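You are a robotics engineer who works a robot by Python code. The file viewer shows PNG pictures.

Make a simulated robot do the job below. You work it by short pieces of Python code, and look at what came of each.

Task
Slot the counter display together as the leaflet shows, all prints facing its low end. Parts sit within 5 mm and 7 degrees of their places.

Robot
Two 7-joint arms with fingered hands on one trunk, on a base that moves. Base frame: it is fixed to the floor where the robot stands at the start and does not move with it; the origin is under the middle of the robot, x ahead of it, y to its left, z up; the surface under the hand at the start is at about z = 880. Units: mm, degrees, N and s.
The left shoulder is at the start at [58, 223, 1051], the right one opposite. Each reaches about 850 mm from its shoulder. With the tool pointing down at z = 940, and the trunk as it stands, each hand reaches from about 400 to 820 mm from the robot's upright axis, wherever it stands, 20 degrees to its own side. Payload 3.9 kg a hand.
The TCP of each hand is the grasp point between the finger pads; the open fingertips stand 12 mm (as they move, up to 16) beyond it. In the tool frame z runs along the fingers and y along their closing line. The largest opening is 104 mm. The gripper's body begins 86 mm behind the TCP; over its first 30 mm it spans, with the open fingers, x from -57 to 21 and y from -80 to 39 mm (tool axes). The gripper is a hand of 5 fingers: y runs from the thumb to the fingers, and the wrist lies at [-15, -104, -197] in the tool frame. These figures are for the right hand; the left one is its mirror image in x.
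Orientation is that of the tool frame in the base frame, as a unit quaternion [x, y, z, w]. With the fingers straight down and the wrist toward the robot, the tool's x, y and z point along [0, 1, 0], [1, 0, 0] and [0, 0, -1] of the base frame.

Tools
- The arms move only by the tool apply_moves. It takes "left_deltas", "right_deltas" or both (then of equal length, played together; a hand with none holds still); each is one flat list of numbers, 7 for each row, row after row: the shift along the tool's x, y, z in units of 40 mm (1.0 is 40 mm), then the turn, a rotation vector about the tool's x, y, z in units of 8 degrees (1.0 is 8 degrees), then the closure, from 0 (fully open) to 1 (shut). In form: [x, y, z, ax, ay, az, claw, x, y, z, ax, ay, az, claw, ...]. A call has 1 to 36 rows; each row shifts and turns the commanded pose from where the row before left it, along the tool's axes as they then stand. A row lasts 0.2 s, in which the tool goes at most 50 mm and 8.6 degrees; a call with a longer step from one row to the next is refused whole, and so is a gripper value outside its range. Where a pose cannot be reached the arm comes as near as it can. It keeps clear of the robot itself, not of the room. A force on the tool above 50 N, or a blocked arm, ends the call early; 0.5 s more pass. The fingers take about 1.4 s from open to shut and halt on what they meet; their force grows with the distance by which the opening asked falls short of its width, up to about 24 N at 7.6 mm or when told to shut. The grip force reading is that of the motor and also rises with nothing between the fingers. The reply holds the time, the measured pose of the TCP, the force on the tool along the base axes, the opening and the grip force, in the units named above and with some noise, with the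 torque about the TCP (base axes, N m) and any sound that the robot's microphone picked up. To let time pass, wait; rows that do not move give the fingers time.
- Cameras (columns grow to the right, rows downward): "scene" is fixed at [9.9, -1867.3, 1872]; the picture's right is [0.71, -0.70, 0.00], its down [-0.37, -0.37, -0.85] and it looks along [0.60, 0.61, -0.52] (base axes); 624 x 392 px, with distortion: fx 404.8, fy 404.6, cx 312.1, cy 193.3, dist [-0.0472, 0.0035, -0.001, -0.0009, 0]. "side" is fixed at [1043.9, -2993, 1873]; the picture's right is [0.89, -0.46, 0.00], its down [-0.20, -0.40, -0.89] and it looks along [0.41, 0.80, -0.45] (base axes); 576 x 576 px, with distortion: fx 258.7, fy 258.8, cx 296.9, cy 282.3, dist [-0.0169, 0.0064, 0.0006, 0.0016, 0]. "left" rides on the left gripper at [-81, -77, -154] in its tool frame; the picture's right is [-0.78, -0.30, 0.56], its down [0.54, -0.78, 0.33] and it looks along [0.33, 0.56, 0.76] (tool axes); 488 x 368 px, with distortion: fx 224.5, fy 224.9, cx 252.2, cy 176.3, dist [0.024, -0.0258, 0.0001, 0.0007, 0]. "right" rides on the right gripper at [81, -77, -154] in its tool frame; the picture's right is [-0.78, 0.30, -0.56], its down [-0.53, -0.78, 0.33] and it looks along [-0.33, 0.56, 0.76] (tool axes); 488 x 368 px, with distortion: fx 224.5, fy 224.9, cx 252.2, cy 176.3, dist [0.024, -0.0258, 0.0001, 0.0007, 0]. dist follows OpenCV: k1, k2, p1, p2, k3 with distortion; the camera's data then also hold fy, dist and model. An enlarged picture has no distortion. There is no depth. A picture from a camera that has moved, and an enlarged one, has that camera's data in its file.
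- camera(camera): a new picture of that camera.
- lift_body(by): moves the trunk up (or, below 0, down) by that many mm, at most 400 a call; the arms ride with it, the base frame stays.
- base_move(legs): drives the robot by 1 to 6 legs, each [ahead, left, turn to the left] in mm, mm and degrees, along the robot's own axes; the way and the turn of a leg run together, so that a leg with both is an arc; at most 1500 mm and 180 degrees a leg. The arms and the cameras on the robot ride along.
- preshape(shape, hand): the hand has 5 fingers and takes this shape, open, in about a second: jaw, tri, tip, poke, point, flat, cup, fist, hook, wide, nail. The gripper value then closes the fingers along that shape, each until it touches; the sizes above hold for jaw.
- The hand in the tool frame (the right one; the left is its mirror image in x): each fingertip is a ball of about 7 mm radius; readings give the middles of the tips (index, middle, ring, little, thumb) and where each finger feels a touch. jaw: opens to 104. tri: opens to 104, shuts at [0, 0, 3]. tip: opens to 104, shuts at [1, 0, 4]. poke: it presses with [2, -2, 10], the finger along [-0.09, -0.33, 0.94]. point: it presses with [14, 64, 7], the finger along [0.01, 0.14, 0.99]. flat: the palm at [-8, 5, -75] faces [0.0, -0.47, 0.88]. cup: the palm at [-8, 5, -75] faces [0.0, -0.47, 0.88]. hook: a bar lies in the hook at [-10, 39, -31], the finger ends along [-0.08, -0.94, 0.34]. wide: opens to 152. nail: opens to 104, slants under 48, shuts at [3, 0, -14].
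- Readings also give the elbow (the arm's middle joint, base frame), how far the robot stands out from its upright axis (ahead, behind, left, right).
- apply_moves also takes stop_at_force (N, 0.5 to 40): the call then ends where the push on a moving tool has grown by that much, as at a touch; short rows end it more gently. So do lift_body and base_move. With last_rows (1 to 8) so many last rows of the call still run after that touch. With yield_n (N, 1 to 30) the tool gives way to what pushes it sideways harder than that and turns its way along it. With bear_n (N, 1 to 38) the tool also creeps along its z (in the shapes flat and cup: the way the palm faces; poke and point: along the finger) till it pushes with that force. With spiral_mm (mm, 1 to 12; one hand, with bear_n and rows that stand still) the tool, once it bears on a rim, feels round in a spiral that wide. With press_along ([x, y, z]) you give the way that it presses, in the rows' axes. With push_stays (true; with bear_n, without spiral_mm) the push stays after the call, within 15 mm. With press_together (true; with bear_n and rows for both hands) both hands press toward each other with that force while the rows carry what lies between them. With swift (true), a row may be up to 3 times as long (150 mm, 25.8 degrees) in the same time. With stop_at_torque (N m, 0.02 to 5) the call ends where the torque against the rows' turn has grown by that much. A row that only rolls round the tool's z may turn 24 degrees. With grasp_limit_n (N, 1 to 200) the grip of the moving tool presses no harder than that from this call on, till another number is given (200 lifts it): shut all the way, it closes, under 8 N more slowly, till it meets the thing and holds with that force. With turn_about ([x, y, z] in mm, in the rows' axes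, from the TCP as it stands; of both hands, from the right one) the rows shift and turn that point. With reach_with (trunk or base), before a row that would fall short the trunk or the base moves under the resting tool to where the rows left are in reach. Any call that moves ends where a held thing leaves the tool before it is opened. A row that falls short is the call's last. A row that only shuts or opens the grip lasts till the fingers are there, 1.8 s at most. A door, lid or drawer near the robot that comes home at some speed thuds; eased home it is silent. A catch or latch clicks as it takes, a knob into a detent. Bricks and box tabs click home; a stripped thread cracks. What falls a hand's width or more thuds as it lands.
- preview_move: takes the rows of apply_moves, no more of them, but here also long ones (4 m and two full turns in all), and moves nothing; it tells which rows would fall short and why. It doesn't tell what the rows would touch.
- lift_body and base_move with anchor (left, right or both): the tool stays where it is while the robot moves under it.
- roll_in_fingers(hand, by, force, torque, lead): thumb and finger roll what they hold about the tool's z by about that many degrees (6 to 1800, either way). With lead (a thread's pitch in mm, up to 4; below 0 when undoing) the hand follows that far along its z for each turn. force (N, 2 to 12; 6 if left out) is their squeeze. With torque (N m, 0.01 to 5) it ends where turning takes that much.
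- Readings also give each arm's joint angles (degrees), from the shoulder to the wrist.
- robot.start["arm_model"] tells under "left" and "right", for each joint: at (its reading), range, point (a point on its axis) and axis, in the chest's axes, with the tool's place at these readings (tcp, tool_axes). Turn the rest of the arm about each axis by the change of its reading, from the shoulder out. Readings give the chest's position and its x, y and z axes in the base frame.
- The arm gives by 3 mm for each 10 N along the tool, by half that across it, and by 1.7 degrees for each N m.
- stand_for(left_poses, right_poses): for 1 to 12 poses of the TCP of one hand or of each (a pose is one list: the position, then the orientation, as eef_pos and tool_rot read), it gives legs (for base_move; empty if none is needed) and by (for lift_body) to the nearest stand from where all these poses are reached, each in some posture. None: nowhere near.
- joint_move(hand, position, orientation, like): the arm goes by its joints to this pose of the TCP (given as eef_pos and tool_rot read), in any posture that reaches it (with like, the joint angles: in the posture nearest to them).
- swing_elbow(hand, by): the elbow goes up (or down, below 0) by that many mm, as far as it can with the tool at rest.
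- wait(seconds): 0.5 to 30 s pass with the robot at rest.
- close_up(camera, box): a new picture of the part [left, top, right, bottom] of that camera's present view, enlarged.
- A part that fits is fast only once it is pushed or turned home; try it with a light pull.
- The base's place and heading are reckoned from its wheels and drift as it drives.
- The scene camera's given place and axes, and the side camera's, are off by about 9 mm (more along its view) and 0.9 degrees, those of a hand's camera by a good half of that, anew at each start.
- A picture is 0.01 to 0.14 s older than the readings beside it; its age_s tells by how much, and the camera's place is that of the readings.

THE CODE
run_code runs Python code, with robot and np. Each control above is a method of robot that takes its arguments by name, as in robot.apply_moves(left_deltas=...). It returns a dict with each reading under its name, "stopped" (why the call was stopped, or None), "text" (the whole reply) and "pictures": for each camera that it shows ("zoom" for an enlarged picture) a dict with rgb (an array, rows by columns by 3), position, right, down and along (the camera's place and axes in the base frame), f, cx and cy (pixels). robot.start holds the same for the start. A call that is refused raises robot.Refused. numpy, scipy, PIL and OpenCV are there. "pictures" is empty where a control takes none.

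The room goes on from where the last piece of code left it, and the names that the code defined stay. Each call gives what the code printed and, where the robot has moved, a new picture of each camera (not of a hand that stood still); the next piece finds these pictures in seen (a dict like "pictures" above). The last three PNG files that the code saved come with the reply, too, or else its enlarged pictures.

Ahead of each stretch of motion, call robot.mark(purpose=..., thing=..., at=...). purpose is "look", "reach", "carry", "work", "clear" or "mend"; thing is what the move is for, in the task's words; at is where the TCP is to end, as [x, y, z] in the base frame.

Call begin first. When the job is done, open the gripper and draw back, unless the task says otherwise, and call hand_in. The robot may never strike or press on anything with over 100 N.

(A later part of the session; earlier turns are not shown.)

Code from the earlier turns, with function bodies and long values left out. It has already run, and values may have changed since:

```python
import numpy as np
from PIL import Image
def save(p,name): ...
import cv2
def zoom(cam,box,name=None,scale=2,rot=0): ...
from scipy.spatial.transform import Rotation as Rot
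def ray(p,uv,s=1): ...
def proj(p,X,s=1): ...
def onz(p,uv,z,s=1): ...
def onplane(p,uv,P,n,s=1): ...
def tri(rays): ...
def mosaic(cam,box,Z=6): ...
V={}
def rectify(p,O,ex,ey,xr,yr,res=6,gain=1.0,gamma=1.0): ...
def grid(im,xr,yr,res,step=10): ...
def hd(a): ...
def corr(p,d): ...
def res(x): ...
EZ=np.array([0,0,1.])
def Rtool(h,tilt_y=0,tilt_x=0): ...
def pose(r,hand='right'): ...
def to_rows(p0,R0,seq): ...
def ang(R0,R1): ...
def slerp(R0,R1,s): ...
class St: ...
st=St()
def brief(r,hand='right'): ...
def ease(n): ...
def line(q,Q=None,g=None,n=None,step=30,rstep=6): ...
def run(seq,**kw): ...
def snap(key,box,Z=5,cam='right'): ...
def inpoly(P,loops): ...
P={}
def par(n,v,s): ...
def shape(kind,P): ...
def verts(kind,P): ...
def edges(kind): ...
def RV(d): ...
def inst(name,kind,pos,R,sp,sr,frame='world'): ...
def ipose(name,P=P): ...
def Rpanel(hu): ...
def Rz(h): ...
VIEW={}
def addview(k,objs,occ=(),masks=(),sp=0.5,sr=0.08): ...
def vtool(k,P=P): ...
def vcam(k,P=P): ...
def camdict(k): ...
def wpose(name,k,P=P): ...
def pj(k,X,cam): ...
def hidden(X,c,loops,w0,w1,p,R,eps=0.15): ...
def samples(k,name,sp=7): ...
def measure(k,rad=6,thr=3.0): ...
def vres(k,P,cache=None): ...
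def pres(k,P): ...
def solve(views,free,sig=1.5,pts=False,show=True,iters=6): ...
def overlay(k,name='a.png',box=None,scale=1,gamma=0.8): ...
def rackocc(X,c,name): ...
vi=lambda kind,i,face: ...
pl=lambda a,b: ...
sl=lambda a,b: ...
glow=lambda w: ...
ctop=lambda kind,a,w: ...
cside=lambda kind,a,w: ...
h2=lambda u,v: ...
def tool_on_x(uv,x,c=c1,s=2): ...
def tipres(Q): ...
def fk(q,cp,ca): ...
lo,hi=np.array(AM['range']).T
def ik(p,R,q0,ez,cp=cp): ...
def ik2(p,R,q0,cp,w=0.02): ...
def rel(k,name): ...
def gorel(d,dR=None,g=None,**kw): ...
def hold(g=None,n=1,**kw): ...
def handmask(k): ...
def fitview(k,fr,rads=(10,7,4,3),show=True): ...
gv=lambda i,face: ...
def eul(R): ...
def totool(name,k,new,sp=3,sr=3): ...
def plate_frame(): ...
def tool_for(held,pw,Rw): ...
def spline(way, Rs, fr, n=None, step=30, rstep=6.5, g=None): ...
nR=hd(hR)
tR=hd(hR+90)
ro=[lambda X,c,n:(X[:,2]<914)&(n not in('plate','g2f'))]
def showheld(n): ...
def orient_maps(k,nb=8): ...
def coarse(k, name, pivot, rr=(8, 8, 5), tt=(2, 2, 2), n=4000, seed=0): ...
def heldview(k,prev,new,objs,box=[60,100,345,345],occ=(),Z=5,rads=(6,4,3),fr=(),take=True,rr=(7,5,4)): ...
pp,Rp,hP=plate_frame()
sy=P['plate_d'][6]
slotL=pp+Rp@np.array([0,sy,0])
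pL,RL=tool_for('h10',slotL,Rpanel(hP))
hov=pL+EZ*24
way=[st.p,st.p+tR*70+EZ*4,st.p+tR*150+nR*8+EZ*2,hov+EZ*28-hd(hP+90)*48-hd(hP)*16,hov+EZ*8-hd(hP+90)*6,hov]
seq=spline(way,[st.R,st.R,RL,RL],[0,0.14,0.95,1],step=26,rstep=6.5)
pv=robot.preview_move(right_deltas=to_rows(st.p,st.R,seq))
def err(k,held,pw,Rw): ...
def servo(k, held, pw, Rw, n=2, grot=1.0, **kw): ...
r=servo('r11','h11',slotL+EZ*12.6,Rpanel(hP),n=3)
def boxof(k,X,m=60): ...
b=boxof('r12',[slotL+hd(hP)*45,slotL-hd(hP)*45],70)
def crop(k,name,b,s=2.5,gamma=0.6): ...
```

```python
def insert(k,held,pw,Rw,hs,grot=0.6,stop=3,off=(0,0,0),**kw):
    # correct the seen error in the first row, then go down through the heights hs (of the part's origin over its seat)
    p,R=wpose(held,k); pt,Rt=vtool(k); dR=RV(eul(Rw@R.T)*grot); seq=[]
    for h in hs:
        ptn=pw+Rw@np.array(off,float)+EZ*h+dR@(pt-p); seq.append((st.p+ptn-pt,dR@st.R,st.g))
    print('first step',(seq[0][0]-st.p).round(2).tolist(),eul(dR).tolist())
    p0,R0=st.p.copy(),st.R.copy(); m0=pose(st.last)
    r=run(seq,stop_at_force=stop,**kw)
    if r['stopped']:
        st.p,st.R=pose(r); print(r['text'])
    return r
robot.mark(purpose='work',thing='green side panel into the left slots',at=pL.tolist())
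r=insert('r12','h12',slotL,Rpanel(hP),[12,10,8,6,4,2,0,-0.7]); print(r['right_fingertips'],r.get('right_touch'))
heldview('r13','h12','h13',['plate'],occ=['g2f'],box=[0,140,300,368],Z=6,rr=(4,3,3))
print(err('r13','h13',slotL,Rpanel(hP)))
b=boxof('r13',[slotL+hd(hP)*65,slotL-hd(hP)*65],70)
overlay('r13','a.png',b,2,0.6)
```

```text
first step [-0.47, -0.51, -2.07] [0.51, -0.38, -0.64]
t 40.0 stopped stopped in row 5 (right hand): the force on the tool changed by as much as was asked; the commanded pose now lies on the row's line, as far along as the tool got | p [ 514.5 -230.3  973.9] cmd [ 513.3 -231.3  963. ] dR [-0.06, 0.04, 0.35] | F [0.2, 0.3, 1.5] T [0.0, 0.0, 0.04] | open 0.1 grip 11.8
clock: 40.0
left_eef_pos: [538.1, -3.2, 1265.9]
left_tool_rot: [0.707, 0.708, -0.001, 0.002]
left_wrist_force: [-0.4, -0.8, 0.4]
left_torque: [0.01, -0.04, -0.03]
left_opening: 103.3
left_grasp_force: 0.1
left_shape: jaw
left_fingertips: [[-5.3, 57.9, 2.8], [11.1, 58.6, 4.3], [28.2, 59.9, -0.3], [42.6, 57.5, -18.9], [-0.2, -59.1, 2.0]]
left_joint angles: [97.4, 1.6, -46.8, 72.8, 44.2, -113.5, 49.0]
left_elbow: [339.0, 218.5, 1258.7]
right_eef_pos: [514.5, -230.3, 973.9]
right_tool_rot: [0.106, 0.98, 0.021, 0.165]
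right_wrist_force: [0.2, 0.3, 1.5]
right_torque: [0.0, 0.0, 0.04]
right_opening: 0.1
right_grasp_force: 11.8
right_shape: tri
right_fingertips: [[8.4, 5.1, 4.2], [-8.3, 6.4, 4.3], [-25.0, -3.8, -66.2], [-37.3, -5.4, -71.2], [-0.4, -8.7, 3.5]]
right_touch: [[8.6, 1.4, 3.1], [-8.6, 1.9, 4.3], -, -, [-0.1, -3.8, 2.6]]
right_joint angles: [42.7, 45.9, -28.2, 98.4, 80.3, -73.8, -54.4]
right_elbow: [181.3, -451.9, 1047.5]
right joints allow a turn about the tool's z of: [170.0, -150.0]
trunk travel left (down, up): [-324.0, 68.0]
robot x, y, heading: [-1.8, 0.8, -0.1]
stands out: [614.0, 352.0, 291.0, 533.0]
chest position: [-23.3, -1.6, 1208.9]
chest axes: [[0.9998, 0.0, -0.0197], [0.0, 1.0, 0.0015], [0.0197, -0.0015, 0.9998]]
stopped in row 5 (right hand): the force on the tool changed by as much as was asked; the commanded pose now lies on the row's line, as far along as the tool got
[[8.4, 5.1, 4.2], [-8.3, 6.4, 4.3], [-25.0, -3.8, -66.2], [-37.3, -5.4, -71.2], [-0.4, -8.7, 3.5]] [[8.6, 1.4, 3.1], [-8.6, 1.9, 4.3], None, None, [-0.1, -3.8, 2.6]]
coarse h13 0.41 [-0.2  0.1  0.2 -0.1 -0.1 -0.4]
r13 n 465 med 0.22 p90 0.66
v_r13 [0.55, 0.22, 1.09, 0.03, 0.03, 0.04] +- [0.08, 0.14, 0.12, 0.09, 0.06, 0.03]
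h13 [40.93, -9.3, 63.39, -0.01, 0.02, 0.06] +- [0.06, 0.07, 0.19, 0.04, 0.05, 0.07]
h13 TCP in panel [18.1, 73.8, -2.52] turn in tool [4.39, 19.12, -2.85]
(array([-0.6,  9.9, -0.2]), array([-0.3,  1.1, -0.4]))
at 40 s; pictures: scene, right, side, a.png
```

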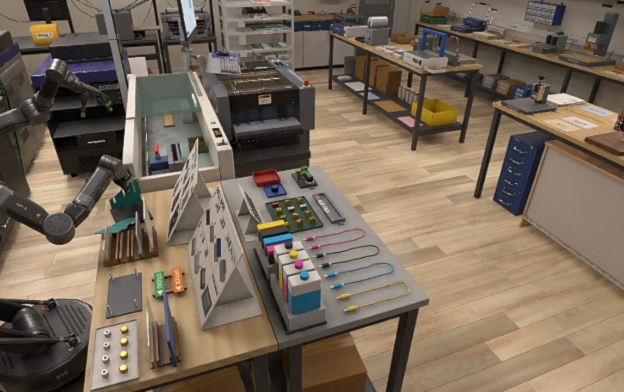

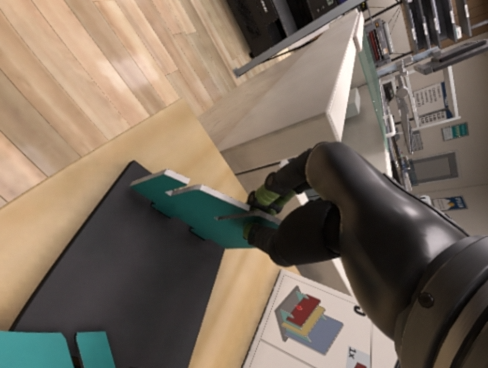

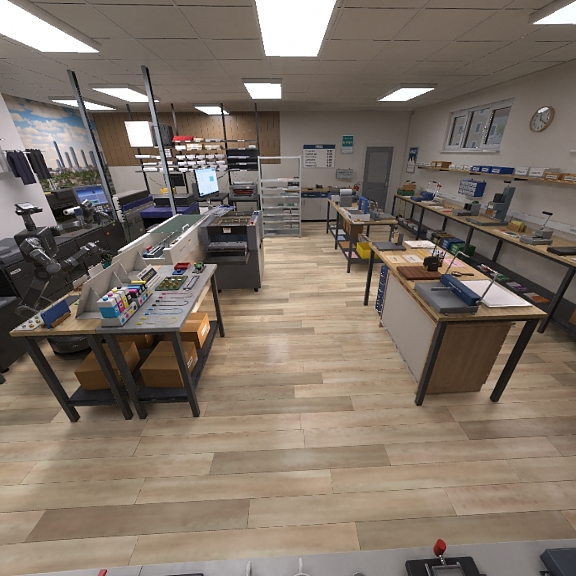

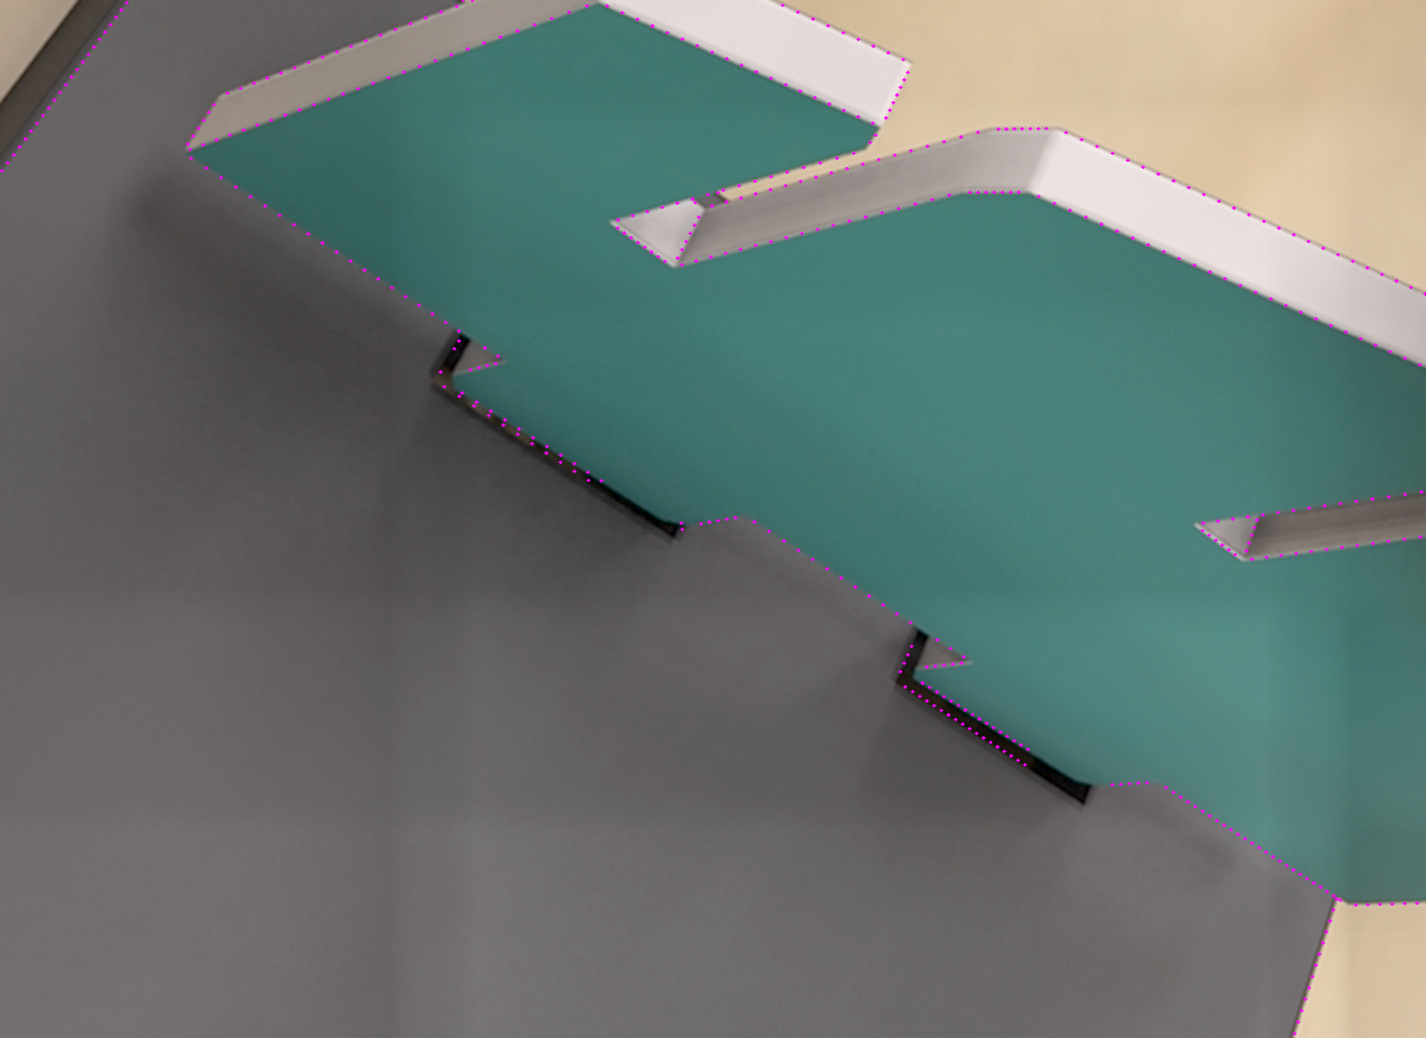

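```python
def plateview(k,c,name='a.png',xr=(-45,45),yr=(-12,12),res=18,gamma=0.55):
    pp,Rp,hP=plate_frame(); im=rectify(camdict(k),c,Rp[:,0],Rp[:,1],xr,yr,res,gamma=gamma)
    im=im.copy()
    for y in np.arange(-6,6.1,1):
        r_=int(round((yr[1]-y)*res))
        for x in (-41,-9,7,39):
            c_=int((x-xr[0])*res); cv2.line(im,(c_,r_),(c_+(25 if y%3==0 else 10),r_),(255,0,0) if y else (255,255,0),1)
    for x in np.arange(-40,41,1):
        c_=int(round((x-xr[0])*res)); r_=int((yr[1]+8)*res); cv2.line(im,(c_,r_),(c_,r_+(18 if x%5==0 else 8)),(255,0,0),1)
    if name: Image.fromarray(im).save(name)
    return im
Image.fromarray(np.vstack([plateview('r13',slotL,None),plateview('r12',slotL,None),plateview('r4',slotL,None)])).save('a.png')
print(vcam('r13')[0]-slotL)
```

```text
[-132.8  -61.8  201. ]
at 40 s; pictures: a.png
```

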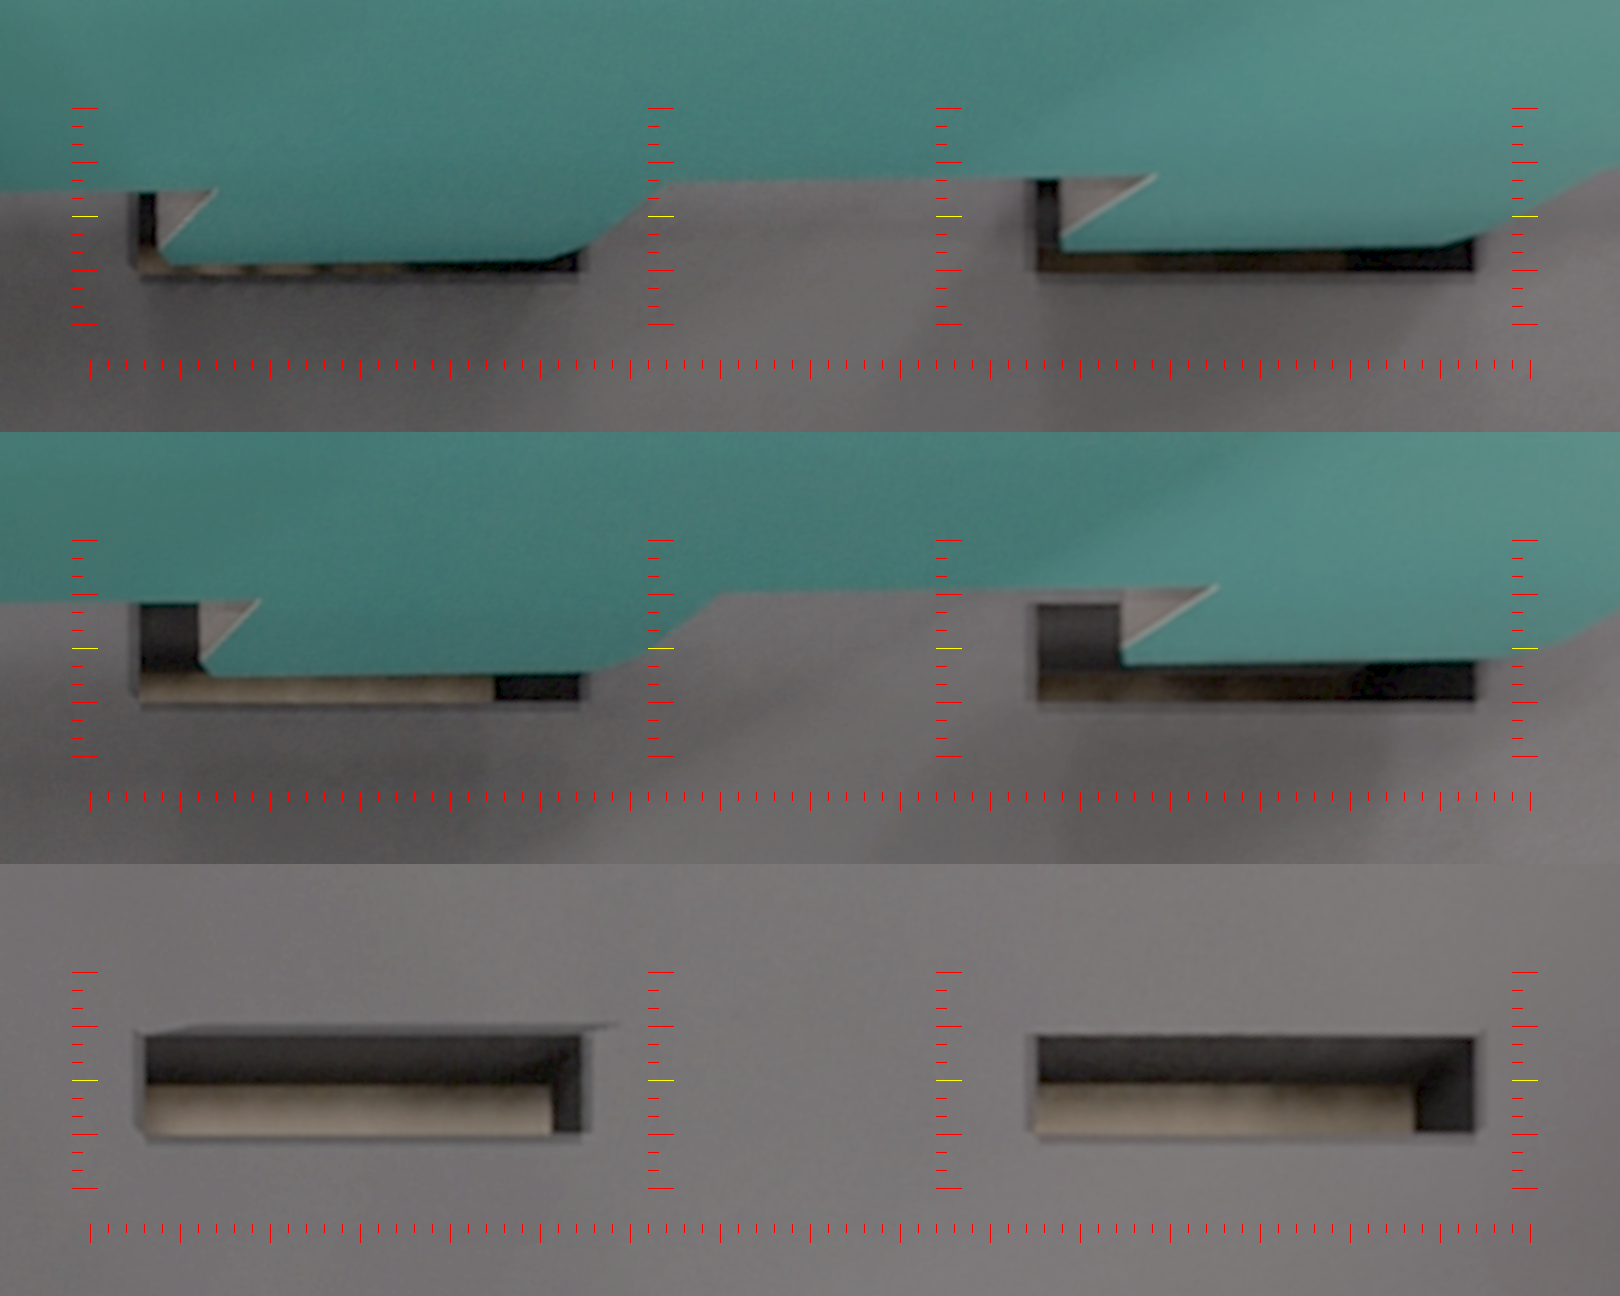

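```python
ux=hd(hP); uy=hd(hP+90)
def about(p,R,c,axis,deg):
    M=RV(np.array(axis)*deg); return c+M@(p-c),M@R
def down_tool(): return (st.R.T@-EZ).tolist()
def resync(r):
    st.p,st.R=pose(r)
wv=-uy
pt,Rt=vtool('r13'); off=st.p-pt
cb=slotL+ux*30+off; cf=slotL-ux*25+off
seq=[]
for a,y,s in((0.8,0,0),(1.6,-0.3,0),(2.4,-1,0),(2.4,-2,0.6),(2.4,-3,1.4),(2.4,-3.5,2.2),(2.4,-3.5,2.2),(2.4,-3.5,2.2)):
    q,Q=about(st.p,st.R,cb,wv,a); q,Q=about(q,Q,cf,EZ,y); seq.append((q-uy*s,Q,1.0))
print(seq[-1][0]-st.p)
r=run(seq,bear_n=1,press_along=down_tool()); print(r['text'][-900:]); resync(r)
heldview('r14','h13','h14',['plate'],occ=['g2f'],box=[0,140,300,368],Z=6,rr=(6,4,5))
print(err('r14','h14',slotL,Rpanel(hP)))
plateview('r14',slotL)
```

```text
[-4.2 -3.9 -0.6]
t 41.8 stopped None | p [ 509.8 -233.2  973. ] cmd [ 510.3 -234.2  973.3] dR [0.33, -0.38, 0.03] | F [0.2, -0.4, 0.2] T [-0.02, 0.0, 0.01] | open 0.1 grip 11.7
, 49.0]
left_elbow: [339.0, 218.5, 1258.7]
right_eef_pos: [509.8, -233.2, 973.0]
right_tool_rot: [0.135, 0.973, 0.017, 0.189]
right_wrist_force: [0.2, -0.4, 0.2]
right_mean force: [0.0, 0.17, -0.02]
right_torque: [-0.02, 0.0, 0.01]
right_opening: 0.1
right_grasp_force: 11.7
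right_shape: tri
right_fingertips: [[8.4, 5.1, 4.2], [-8.3, 6.4, 4.3], [-25.0, -3.8, -66.2], [-37.3, -5.4, -71.2], [0.7, -9.5, 2.7]]
right_touch: [[9.2, -0.5, 5.0], [-9.0, 2.0, 3.6], -, -, [1.2, -4.0, 3.8]]
right_joint angles: [39.4, 47.8, -27.0, 102.9, 76.7, -70.1, -50.7]
right_elbow: [171.6, -462.2, 1041.3]
right joints allow a turn about the tool's z of: [170.0, -160.0]
trunk travel left (down, up): [-324.0, 68.0]
robot x, y, heading: [-1.8, 0.8, -0.1]
stands out: [614.0, 352.0, 291.0, 541.0]
chest position: [-23.3, -1.7, 1208.9]
chest axes: [[0.9998, 0.0001, -0.0197], [0.0, 1.0, 0.0015], [0.0197, -0.0015, 0.9998]]
coarse h14 0.51 [ 0.3 -0.3 -0.4 -2.7  0.2 -0.6]
r14 n 437 med 0.18 p90 0.79
v_r14 [-0.63, 0.01, -0.44, -0.05, -0.18, -0.09] +- [0.08, 0.15, 0.13, 0.09, 0.05, 0.04]
h14 [41.46, -7.09, 63.63, -0.07, -0.03, -0.11] +- [0.07, 0.07, 0.2, 0.04, 0.04, 0.07]
h14 TCP in panel [18.3, 74.0, -2.76] turn in tool [1.87, 19.36, -3.91]
(array([-0.5,  6.9,  0.5]), array([ 2. , -0.8,  2.4]))
at 42 s; pictures: scene, right, side, a.png
```

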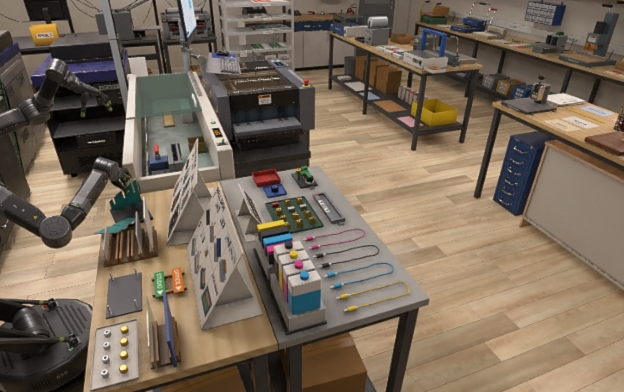

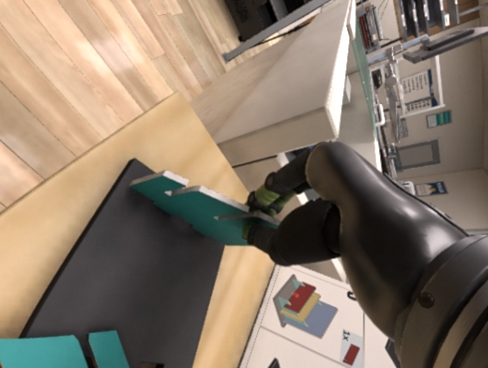

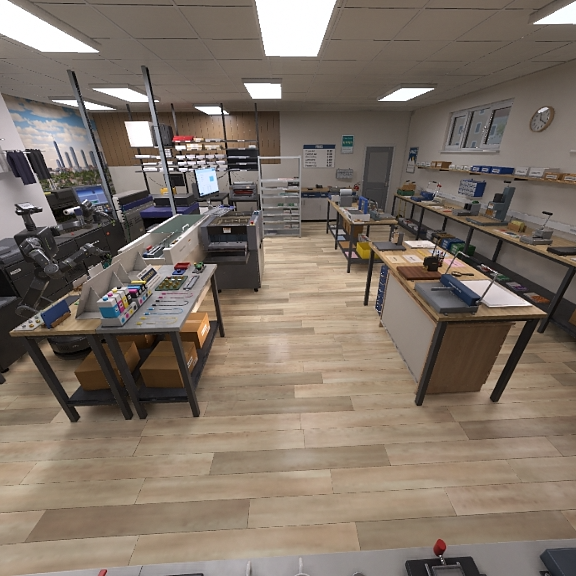

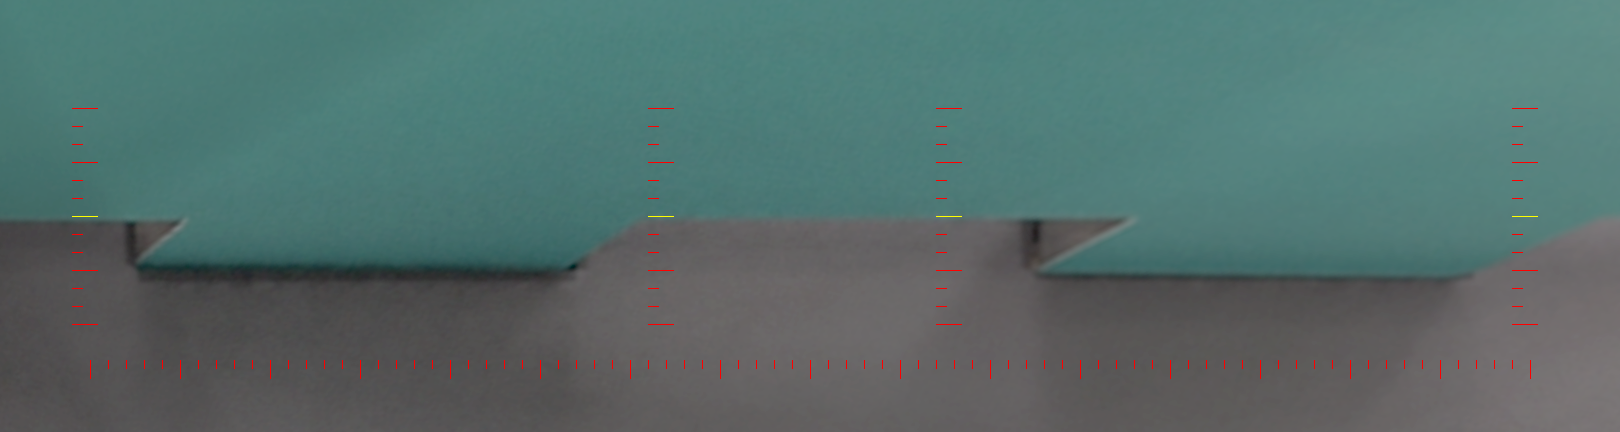

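```python
def toward(k,ptn,Rtn,fr,hs):
    pt,Rt=vtool(k); dR=eul(Rtn@Rt.T); d=ptn-pt
    return [(st.p+d*np.array([f,f,0])+EZ*(d[2]+h),RV(dR*f)@st.R,st.g) for f,h in zip(fr,hs)]
pL,RL=tool_for('h12',slotL,Rpanel(hP))
seq=toward('r14',pL,RL,[0.4,0.8,1,1,1,1],[5.5,4,2.5,1,-0.5,-2])
r=run(seq,stop_at_force=4); resync(r)
heldview('r15','h14','h15',['plate'],occ=['g2f'],box=[0,140,300,368],Z=6,rr=(6,4,5))
print(err('r15','h15',slotL,Rpanel(hP)))
plateview('r15',slotL,xr=(-72,72),res=12)
```

```text
t 43.3 stopped None | p [ 514.6 -230.3  965.7] cmd [ 513.8 -230.7  963.4] dR [-0.16, -0.43, -0.33] | F [-0.5, -0.3, 3.4] T [0.01, -0.01, 0.0] | open 0.1 grip 12.3
coarse h15 0.59 [-0.   0.1  0.1  3.   0.3  0.8]
r15 n 439 med 0.21 p90 0.59
v_r15 [-1.72, -0.23, 1.12, -0.04, -0.05, 0.15] +- [0.07, 0.13, 0.12, 0.08, 0.06, 0.03]
h15 [41.34, -9.22, 63.19, 0.3, -0.13, 0.45] +- [0.08, 0.07, 0.2, 0.05, 0.05, 0.08]
h15 TCP in panel [18.33, 73.78, -2.63] turn in tool [4.38, 19.27, -2.47]
(array([0. , 0. , 0.4]), array([-0.1, -0. ,  0.1]))
at 43 s; pictures: scene, right, side, a.png
```

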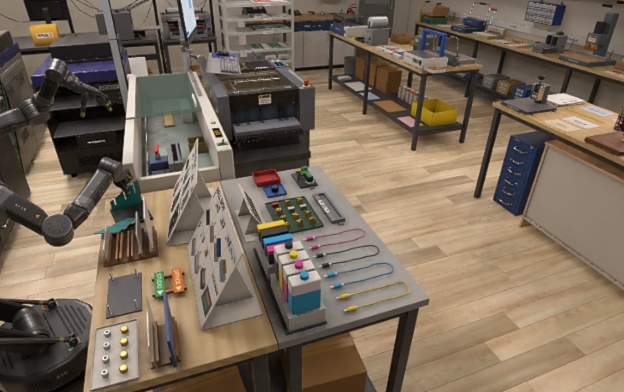

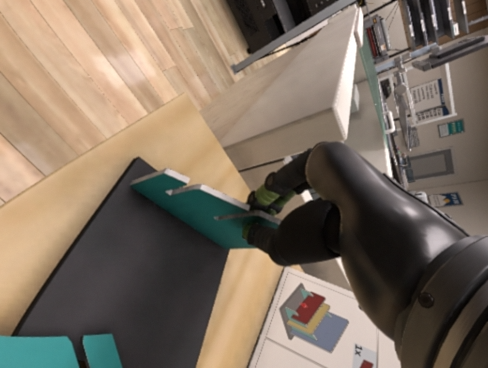

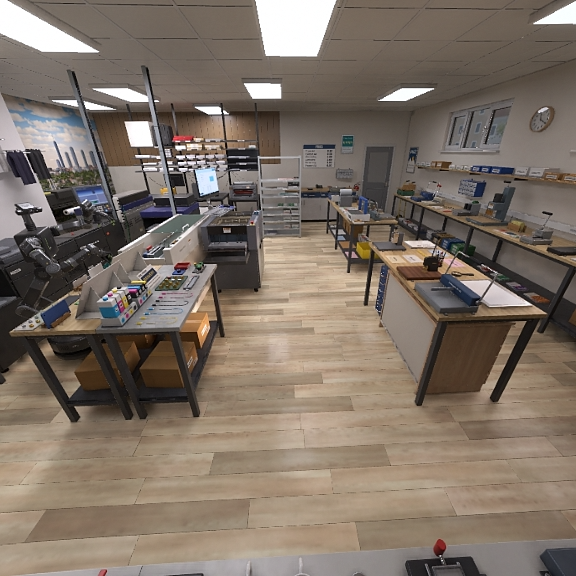

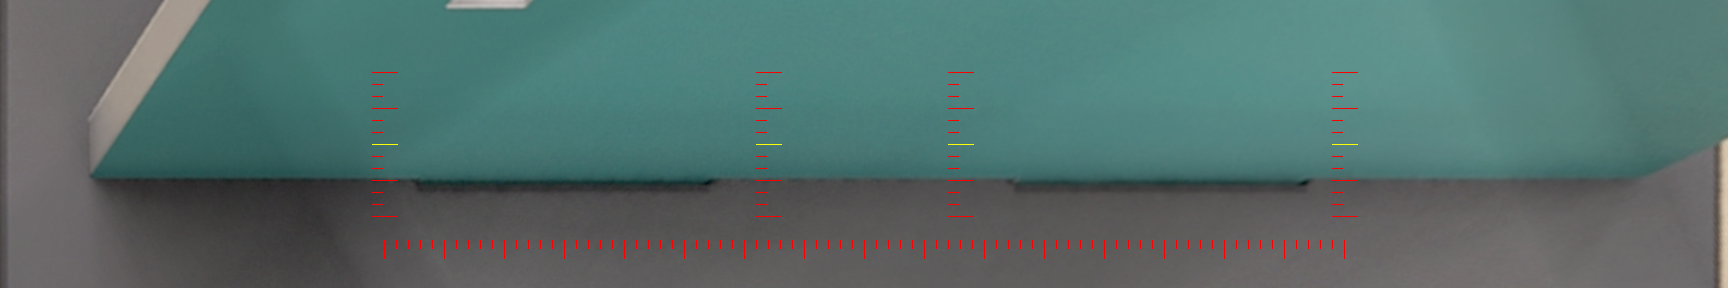

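```python
zt=pp[2]-10
E=[onz(camdict('r5'),uv,zt) for uv in((60,889),(415,1030),(850,1213),(1270,1388))]+[onz(camdict('r4b'),uv,zt) for uv in((100,686),(640,287),(1030,18))]+[onz(camdict('r0'),uv,zt) for uv in((275,487),(700,1050))]
for e in E: print(e,round(float((e-np.array([452,-79,0]))@nR),1),round(float((e-np.array([452,-79,0]))@tR),1))
def Rhor(psi,pitch,roll=0):
    # fingers along heading psi, pitched up by pitch, thumb below; roll>0 lifts the little-finger side
    z=hd(psi)*np.cos(np.radians(pitch))+EZ*np.sin(np.radians(pitch)); x=hd(psi+90); R=np.column_stack([x,np.cross(z,x),z])
    return R@RV([0,0,-roll])
def qp(p,R): return [float(x) for x in p]+Rot.from_matrix(R).as_quat().tolist()
for psi in(-25,-42):
  for pitch in(5,-12,-25):
    R=Rhor(psi,pitch); p=np.array([325,-315,885.])
    s=robot.stand_for(right_poses=[qp(p,R)]); print(psi,pitch,{k:v for k,v in s.items() if k in('legs','by')},s['text'][:200].replace('\n',' | '))
```

```text
[ 317.  -372.1  881.6] 1.0 -322.6
[ 295.4 -420.5  881.6] 1.9 -375.6
[ 253.7 -509.6  881.6] 1.5 -474.1
[ 184.7 -657.9  881.6] 1.4 -637.6
[ 349.7 -305.3  881.6] 2.5 -248.3
[ 380.5 -235.1  881.6] 0.9 -171.7
[ 416.8 -160.1  881.6] 2.3 -88.4
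[ 405.2 -179.7  881.6] 0.0 -111.1
[ 306.7 -388.8  881.6] -1.3 -342.1
-25 5 {'legs': [], 'by': 0.0} legs: [] | by: 0.0
-25 -12 {'legs': [], 'by': 0.0} legs: [] | by: 0.0
-25 -25 {'legs': [], 'by': 0.0} legs: [] | by: 0.0
-42 5 {'legs': [], 'by': 0.0} legs: [] | by: 0.0
-42 -12 {'legs': [], 'by': 0.0} legs: [] | by: 0.0
-42 -25 {'legs': [], 'by': 0.0} legs: [] | by: 0.0
at 43 s; pictures: scene, side
```

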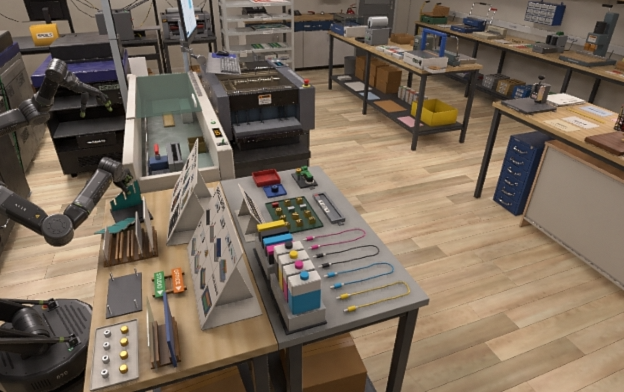

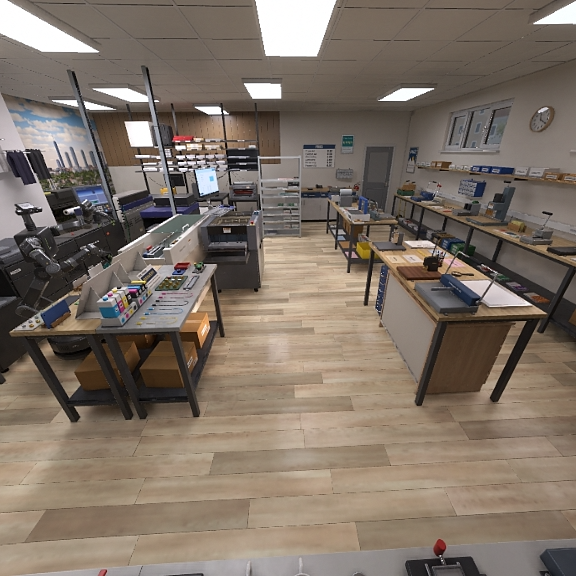

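```python
r=st.last; cp=np.array(r['chest position']); ca=r['chest axes']; qn=np.array(r['right_joint angles'])
for psi in(-25,-42,-58):
  for pitch in(10,-5,-15,-30):
    R=Rhor(psi,pitch); p=np.array([325,-315,885.])
    q,e,el=ik2(p,R,np.array([-20,30,10,110,20,-70,20.]),cp); print(psi,pitch,q,round(e,1),el,'wrist',fk(q,cp,ca)[2][5],'margin',np.minimum(q-lo,hi-q).min().round(0))
p,R=ipose('g2f'); E0=np.array([452,-79,0])+nR*1.5
def beyond(X): return -(X-E0)@nR
for uv in((64.8,119.6),(55,103),(50,95),(27,79),(9,45),(64.8,8),(9,0)):
    X=p+R@np.array([*uv,0]); print(uv,X,round(beyond(X),1))
print(R.round(3))
```

```text
-25 10 [-22.7  13.   -9.1  87.2  32.   81.3 -30.1] 0.0 [ -95.  -292.4  908.3] wrist [ 159.1 -254.1  747.9] margin 34.0
-25 -5 [-28.9  21.8 -16.8 102.   51.1  70.7 -45.2] 0.0 [-120.6 -338.2  934. ] wrist [ 132.4 -241.7  798.1] margin 37.0
-25 -15 [-30.6  29.3 -22.  111.3  67.1  68.3 -57.1] 0.0 [-120.4 -375.6  953. ] wrist [ 121.6 -236.6  835.1] margin 33.0
-25 -30 [-30.8  38.8 -26.3 123.9  91.4  68.2 -73.4] 0.0 [-107.1 -420.2  978.1] wrist [ 116.6 -234.3  893.1] margin 20.0
-42 10 [-18.6   7.3 -11.1  85.1  36.6  87.  -46.6] 0.0 [ -75.1 -259.8  896. ] wrist [ 184.2 -208.3  747.9] margin 28.0
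-42 -5 [-23.9  12.  -17.6  99.6  53.2  77.5 -59.5] 0.0 [-102.9 -284.   909.4] wrist [ 162.3 -188.6  798.1] margin 35.0
-42 -15 [ -23.1   21.4  -27.1  108.6 -108.8  -80.4  107.9] 0.0 [ -94.3 -332.9  920.4] wrist [ 153.3 -180.6  835.2] margin 35.0
-42 -30 [-26.3  20.6 -24.3 120.9 -92.6 -73.2  94.7] 0.0 [-110.6 -329.2  925.8] wrist [ 149.3 -176.9  893.1] margin 23.0
-58 10 [ -10.4   10.4  -22.8   80.7 -131.3 -100.9  113.3] 0.0 [ -30.3 -273.5  888.3] wrist [ 219.  -173.6  747.9] margin 14.0
-58 -5 [ -15.3    9.7  -23.8   94.4 -120.5  -91.8  105.9] 0.0 [ -57.9 -269.4  892.8] wrist [ 203.4 -148.6  798.2] margin 23.0
-58 -15 [ -17.6    9.1  -24.   103.  -112.2  -86.9   99.6] 0.0 [ -71.1 -266.   895.6] wrist [ 197.  -138.5  835.2] margin 28.0
-58 -30 [-19.5   7.9 -23.3 114.9 -97.8 -82.1  88. ] 0.0 [ -81.6 -259.3  897.9] wrist [ 194.1 -133.8  893.1] margin 29.0
(64.8, 119.6) [ 308.1 -330.7  893.3] 26.0
(55, 103) [ 325.  -339.5  895.9] 6.9
(50, 95) [ 333.5 -343.6  897.1] -2.5
(27, 79) [ 361.4 -345.3  898. ] -28.5
(9, 45) [ 394.3 -364.4  903.5] -66.4
(64.8, 8) [ 365.6 -423.   918.2] -65.1
(9, 0) [ 417.5 -401.7  913.5] -103.2
[[-0.9 -0.5  0. ]
 [-0.5  0.8 -0.3]
 [ 0.1 -0.2 -1. ]]
at 43 s; pictures: none, as the robot has not moved
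```

```python
p,R=wpose('h15','r15'); inst('gL','green',p,R,2,3)
robot.mark(purpose='clear',thing='left green side panel',at=(st.p+EZ*65).tolist())
r=hold(0.78); print(r['right_fingertips'],r.get('right_touch'))
pf,Rf=ipose('g2f'); hv=np.degrees(np.arctan2(Rf[1,1],Rf[0,1])); hu=np.degrees(np.arctan2(Rf[1,0],Rf[0,0])); print(hv,hu)
hk=(hu+90+360)%360-360 if hu+90>0 else hu+90
print(hk)
RK=Rtool(hk)
gap=pf+Rf@np.array([0,-9.4,0]); gap[2]=0
K0=gap+hd(hk)*(4+7)-hd(hk)*59+EZ*899      # fingertips 4 mm behind the tabs
pre=K0+EZ*48
way=[st.p,st.p+EZ*35-ux*6,st.p+EZ*70-ux*18-uy*10,np.array([450,-300,1035]),pre+EZ*40+np.array([4,8,0]),pre]
seq=spline(way,[st.R,st.R,RK,RK],[0,0.22,0.93,1],step=34,rstep=8,g=([0,0.3,0.8,1],[0.78,0.78,0,0]))
for q,Q,g in seq: print(q,round(np.degrees(np.arctan2(Q[1,1],Q[0,1]))),round(g,2))
print(robot.preview_move(right_deltas=to_rows(st.p,st.R,seq+[(K0,RK,0),(K0-hd(hk)*48,RK,0)]))['text'])
```

```text
t 45.0 stopped None | p [ 514.6 -230.4  961.9] cmd [ 514.6 -230.3  965.7] dR [0.01, 0.46, 0.25] | F [0.0, 1.5, 1.1] T [0.01, -0.03, -0.01] | open 21.3 grip 0.0
[[7.7, 18.0, 5.3], [-8.2, 18.0, 4.2], [-24.4, -7.1, -56.8], [-36.1, -8.9, -61.4], [0.0, -20.3, 2.9]] None
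121.90552421913229 -149.63362387348397
-59.63362387348397
[ 512.7 -229.4  981. ] 77 0.78
[ 506.6 -229.7 1009.5] 77 0.78
[ 498.7 -234.2 1032.5] 74 0.78
[ 493.9 -237.7 1035.7] 67 0.78
[ 488.3 -243.4 1035.7] 59 0.75
[ 482.1 -251.6 1035.6] 51 0.69
[ 475.4 -261.3 1035.5] 43 0.63
[ 468.6 -271.7 1035.4] 36 0.57
[ 461.8 -282.3 1035.3] 28 0.51
[ 455.3 -292.3 1035.2] 20 0.45
[ 449.2 -301.1 1034.9] 13 0.38
[ 443.1 -309.5 1033.1] 5 0.32
[ 436.6 -318.2 1029.1] -3 0.26
[ 430.3 -326.7 1023.4] -10 0.2
[ 424.2 -334.8 1016.4] -18 0.14
[ 418.8 -342.2 1008.5] -26 0.08
[ 414.3 -348.6 1000. ] -33 0.01
[ 410.9 -353.6  991.5] -41 0.0
[ 409.  -357.   982.9] -48 0.0
[ 407.5 -359.8  973. ] -56 0.0
[ 406.2 -362.5  959. ] -60 0.0
[ 405.8 -363.5  947. ] -60 0.0
every row is in reach
right fingertips at the last pose, as now bent (base frame): [[396.0, -335.0, 891.0], [383.0, -343.0, 892.0], [356.0, -330.0, 954.0], [345.0, -334.0, 959.0], [370.0, -307.0, 893.0]]
at 45 s; pictures: scene, right, side
```

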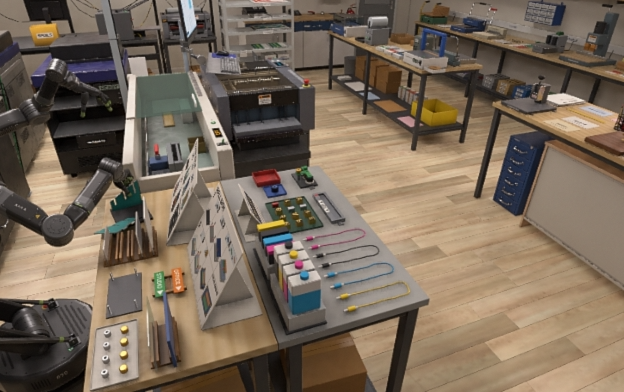

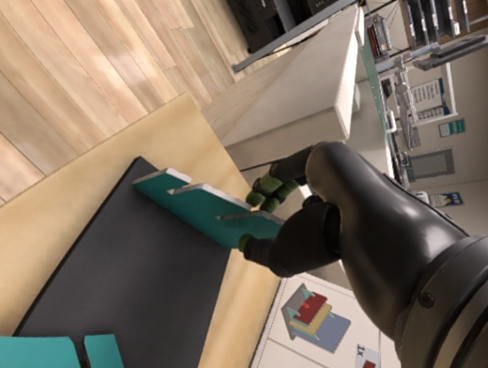

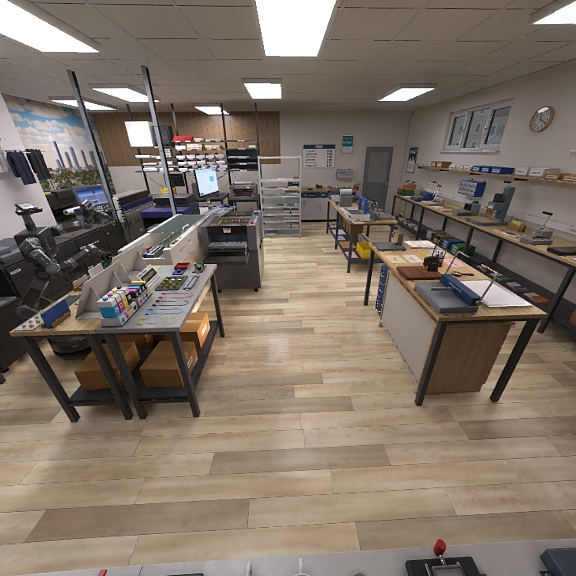

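```python
resync(st.last)
way=[st.p,st.p+EZ*38-ux*6,st.p+EZ*73-ux*18-uy*10,np.array([450,-300,1035]),pre+EZ*40+np.array([4,8,0]),pre]
seq=spline(way,[st.R,st.R,RK,RK],[0,0.22,0.93,1],step=34,rstep=8,g=([0,0.3,0.8,1],[0.78,0.78,0,0]))
robot.mark(purpose='mend',thing='fallen green side panel',at=K0.tolist())
r=run(seq); print(r['right_joint angles'],r['right_fingertips'])
def worldview(k,objs,box,occ=(),Z=5,fr=(),mask=True,rads=(14,9,5,3),take=True):
    if take: snap(k,box,Z)
    addview(k,objs,occ,[handmask(k)] if mask is True else mask,sp=1.5,sr=0.15)
    fitview(k,['v_'+k],rads[:3],show=False); fitview(k,['v_'+k]+list(fr),rads[2:])
HO=[(1100,1330),(1085,1190),(1160,1080),(1310,1000),(1360,880),(1500,780),(1400,700),(1280,620),(1280,540),(1640,400),(1900,400),(1900,1130),(1290,1260),(1170,1300)]
def openmask(k):
    a=np.array(HO,float); m1=V['r0']; m=V[k]
    return np.c_[(a[:,0]-m1['cx'])/m1['f']*m['f']+m['cx'],(a[:,1]-m1['cy'])/m1['f']*m['f']+m['cy']]
snap('r16',[0,0,345,345],4)
worldview('r16',['plate','g2f','gL','yelr','blur'],None,ro,mask=[openmask('r16')],take=False,fr=['g2f','gL'])
overlay('r16','a.png')
```

```text
t 49.9 stopped None | p [ 403.1 -364.4  945.8] cmd [ 405.8 -363.5  947. ] dR [-0.2, 0.3, 0.01] | F [-0.4, 0.1, -0.4] T [-0.01, 0.0, 0.0] | open 101.7 grip 0.0
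[40.3, 59.5, -42.2, 123.8, 33.2, -113.9, 98.6] [[9.1, 58.6, 3.3], [-9.3, 59.1, 3.9], [-25.0, -6.9, -57.0], [-36.1, -8.9, -61.4], [-0.2, -59.9, 2.2]]
r16 n 578 med 0.19 p90 0.63
v_r16 [-0.55, -3.24, -1.33, 0.04, -0.09, 0.25] +- [0.04, 0.11, 0.11, 0.08, 0.05, 0.02]
g2f [425.31, -397.67, 911.68, 10.26, 10.16, 33.91] +- [0.08, 0.16, 0.26, 0.2, 0.28, 0.1]
gL [493.85, -230.24, 890.58, 0.21, 0.06, -0.21] +- [0.15, 0.11, 0.47, 0.11, 0.07, 0.18]
at 50 s; pictures: scene, right, side, a.png
```

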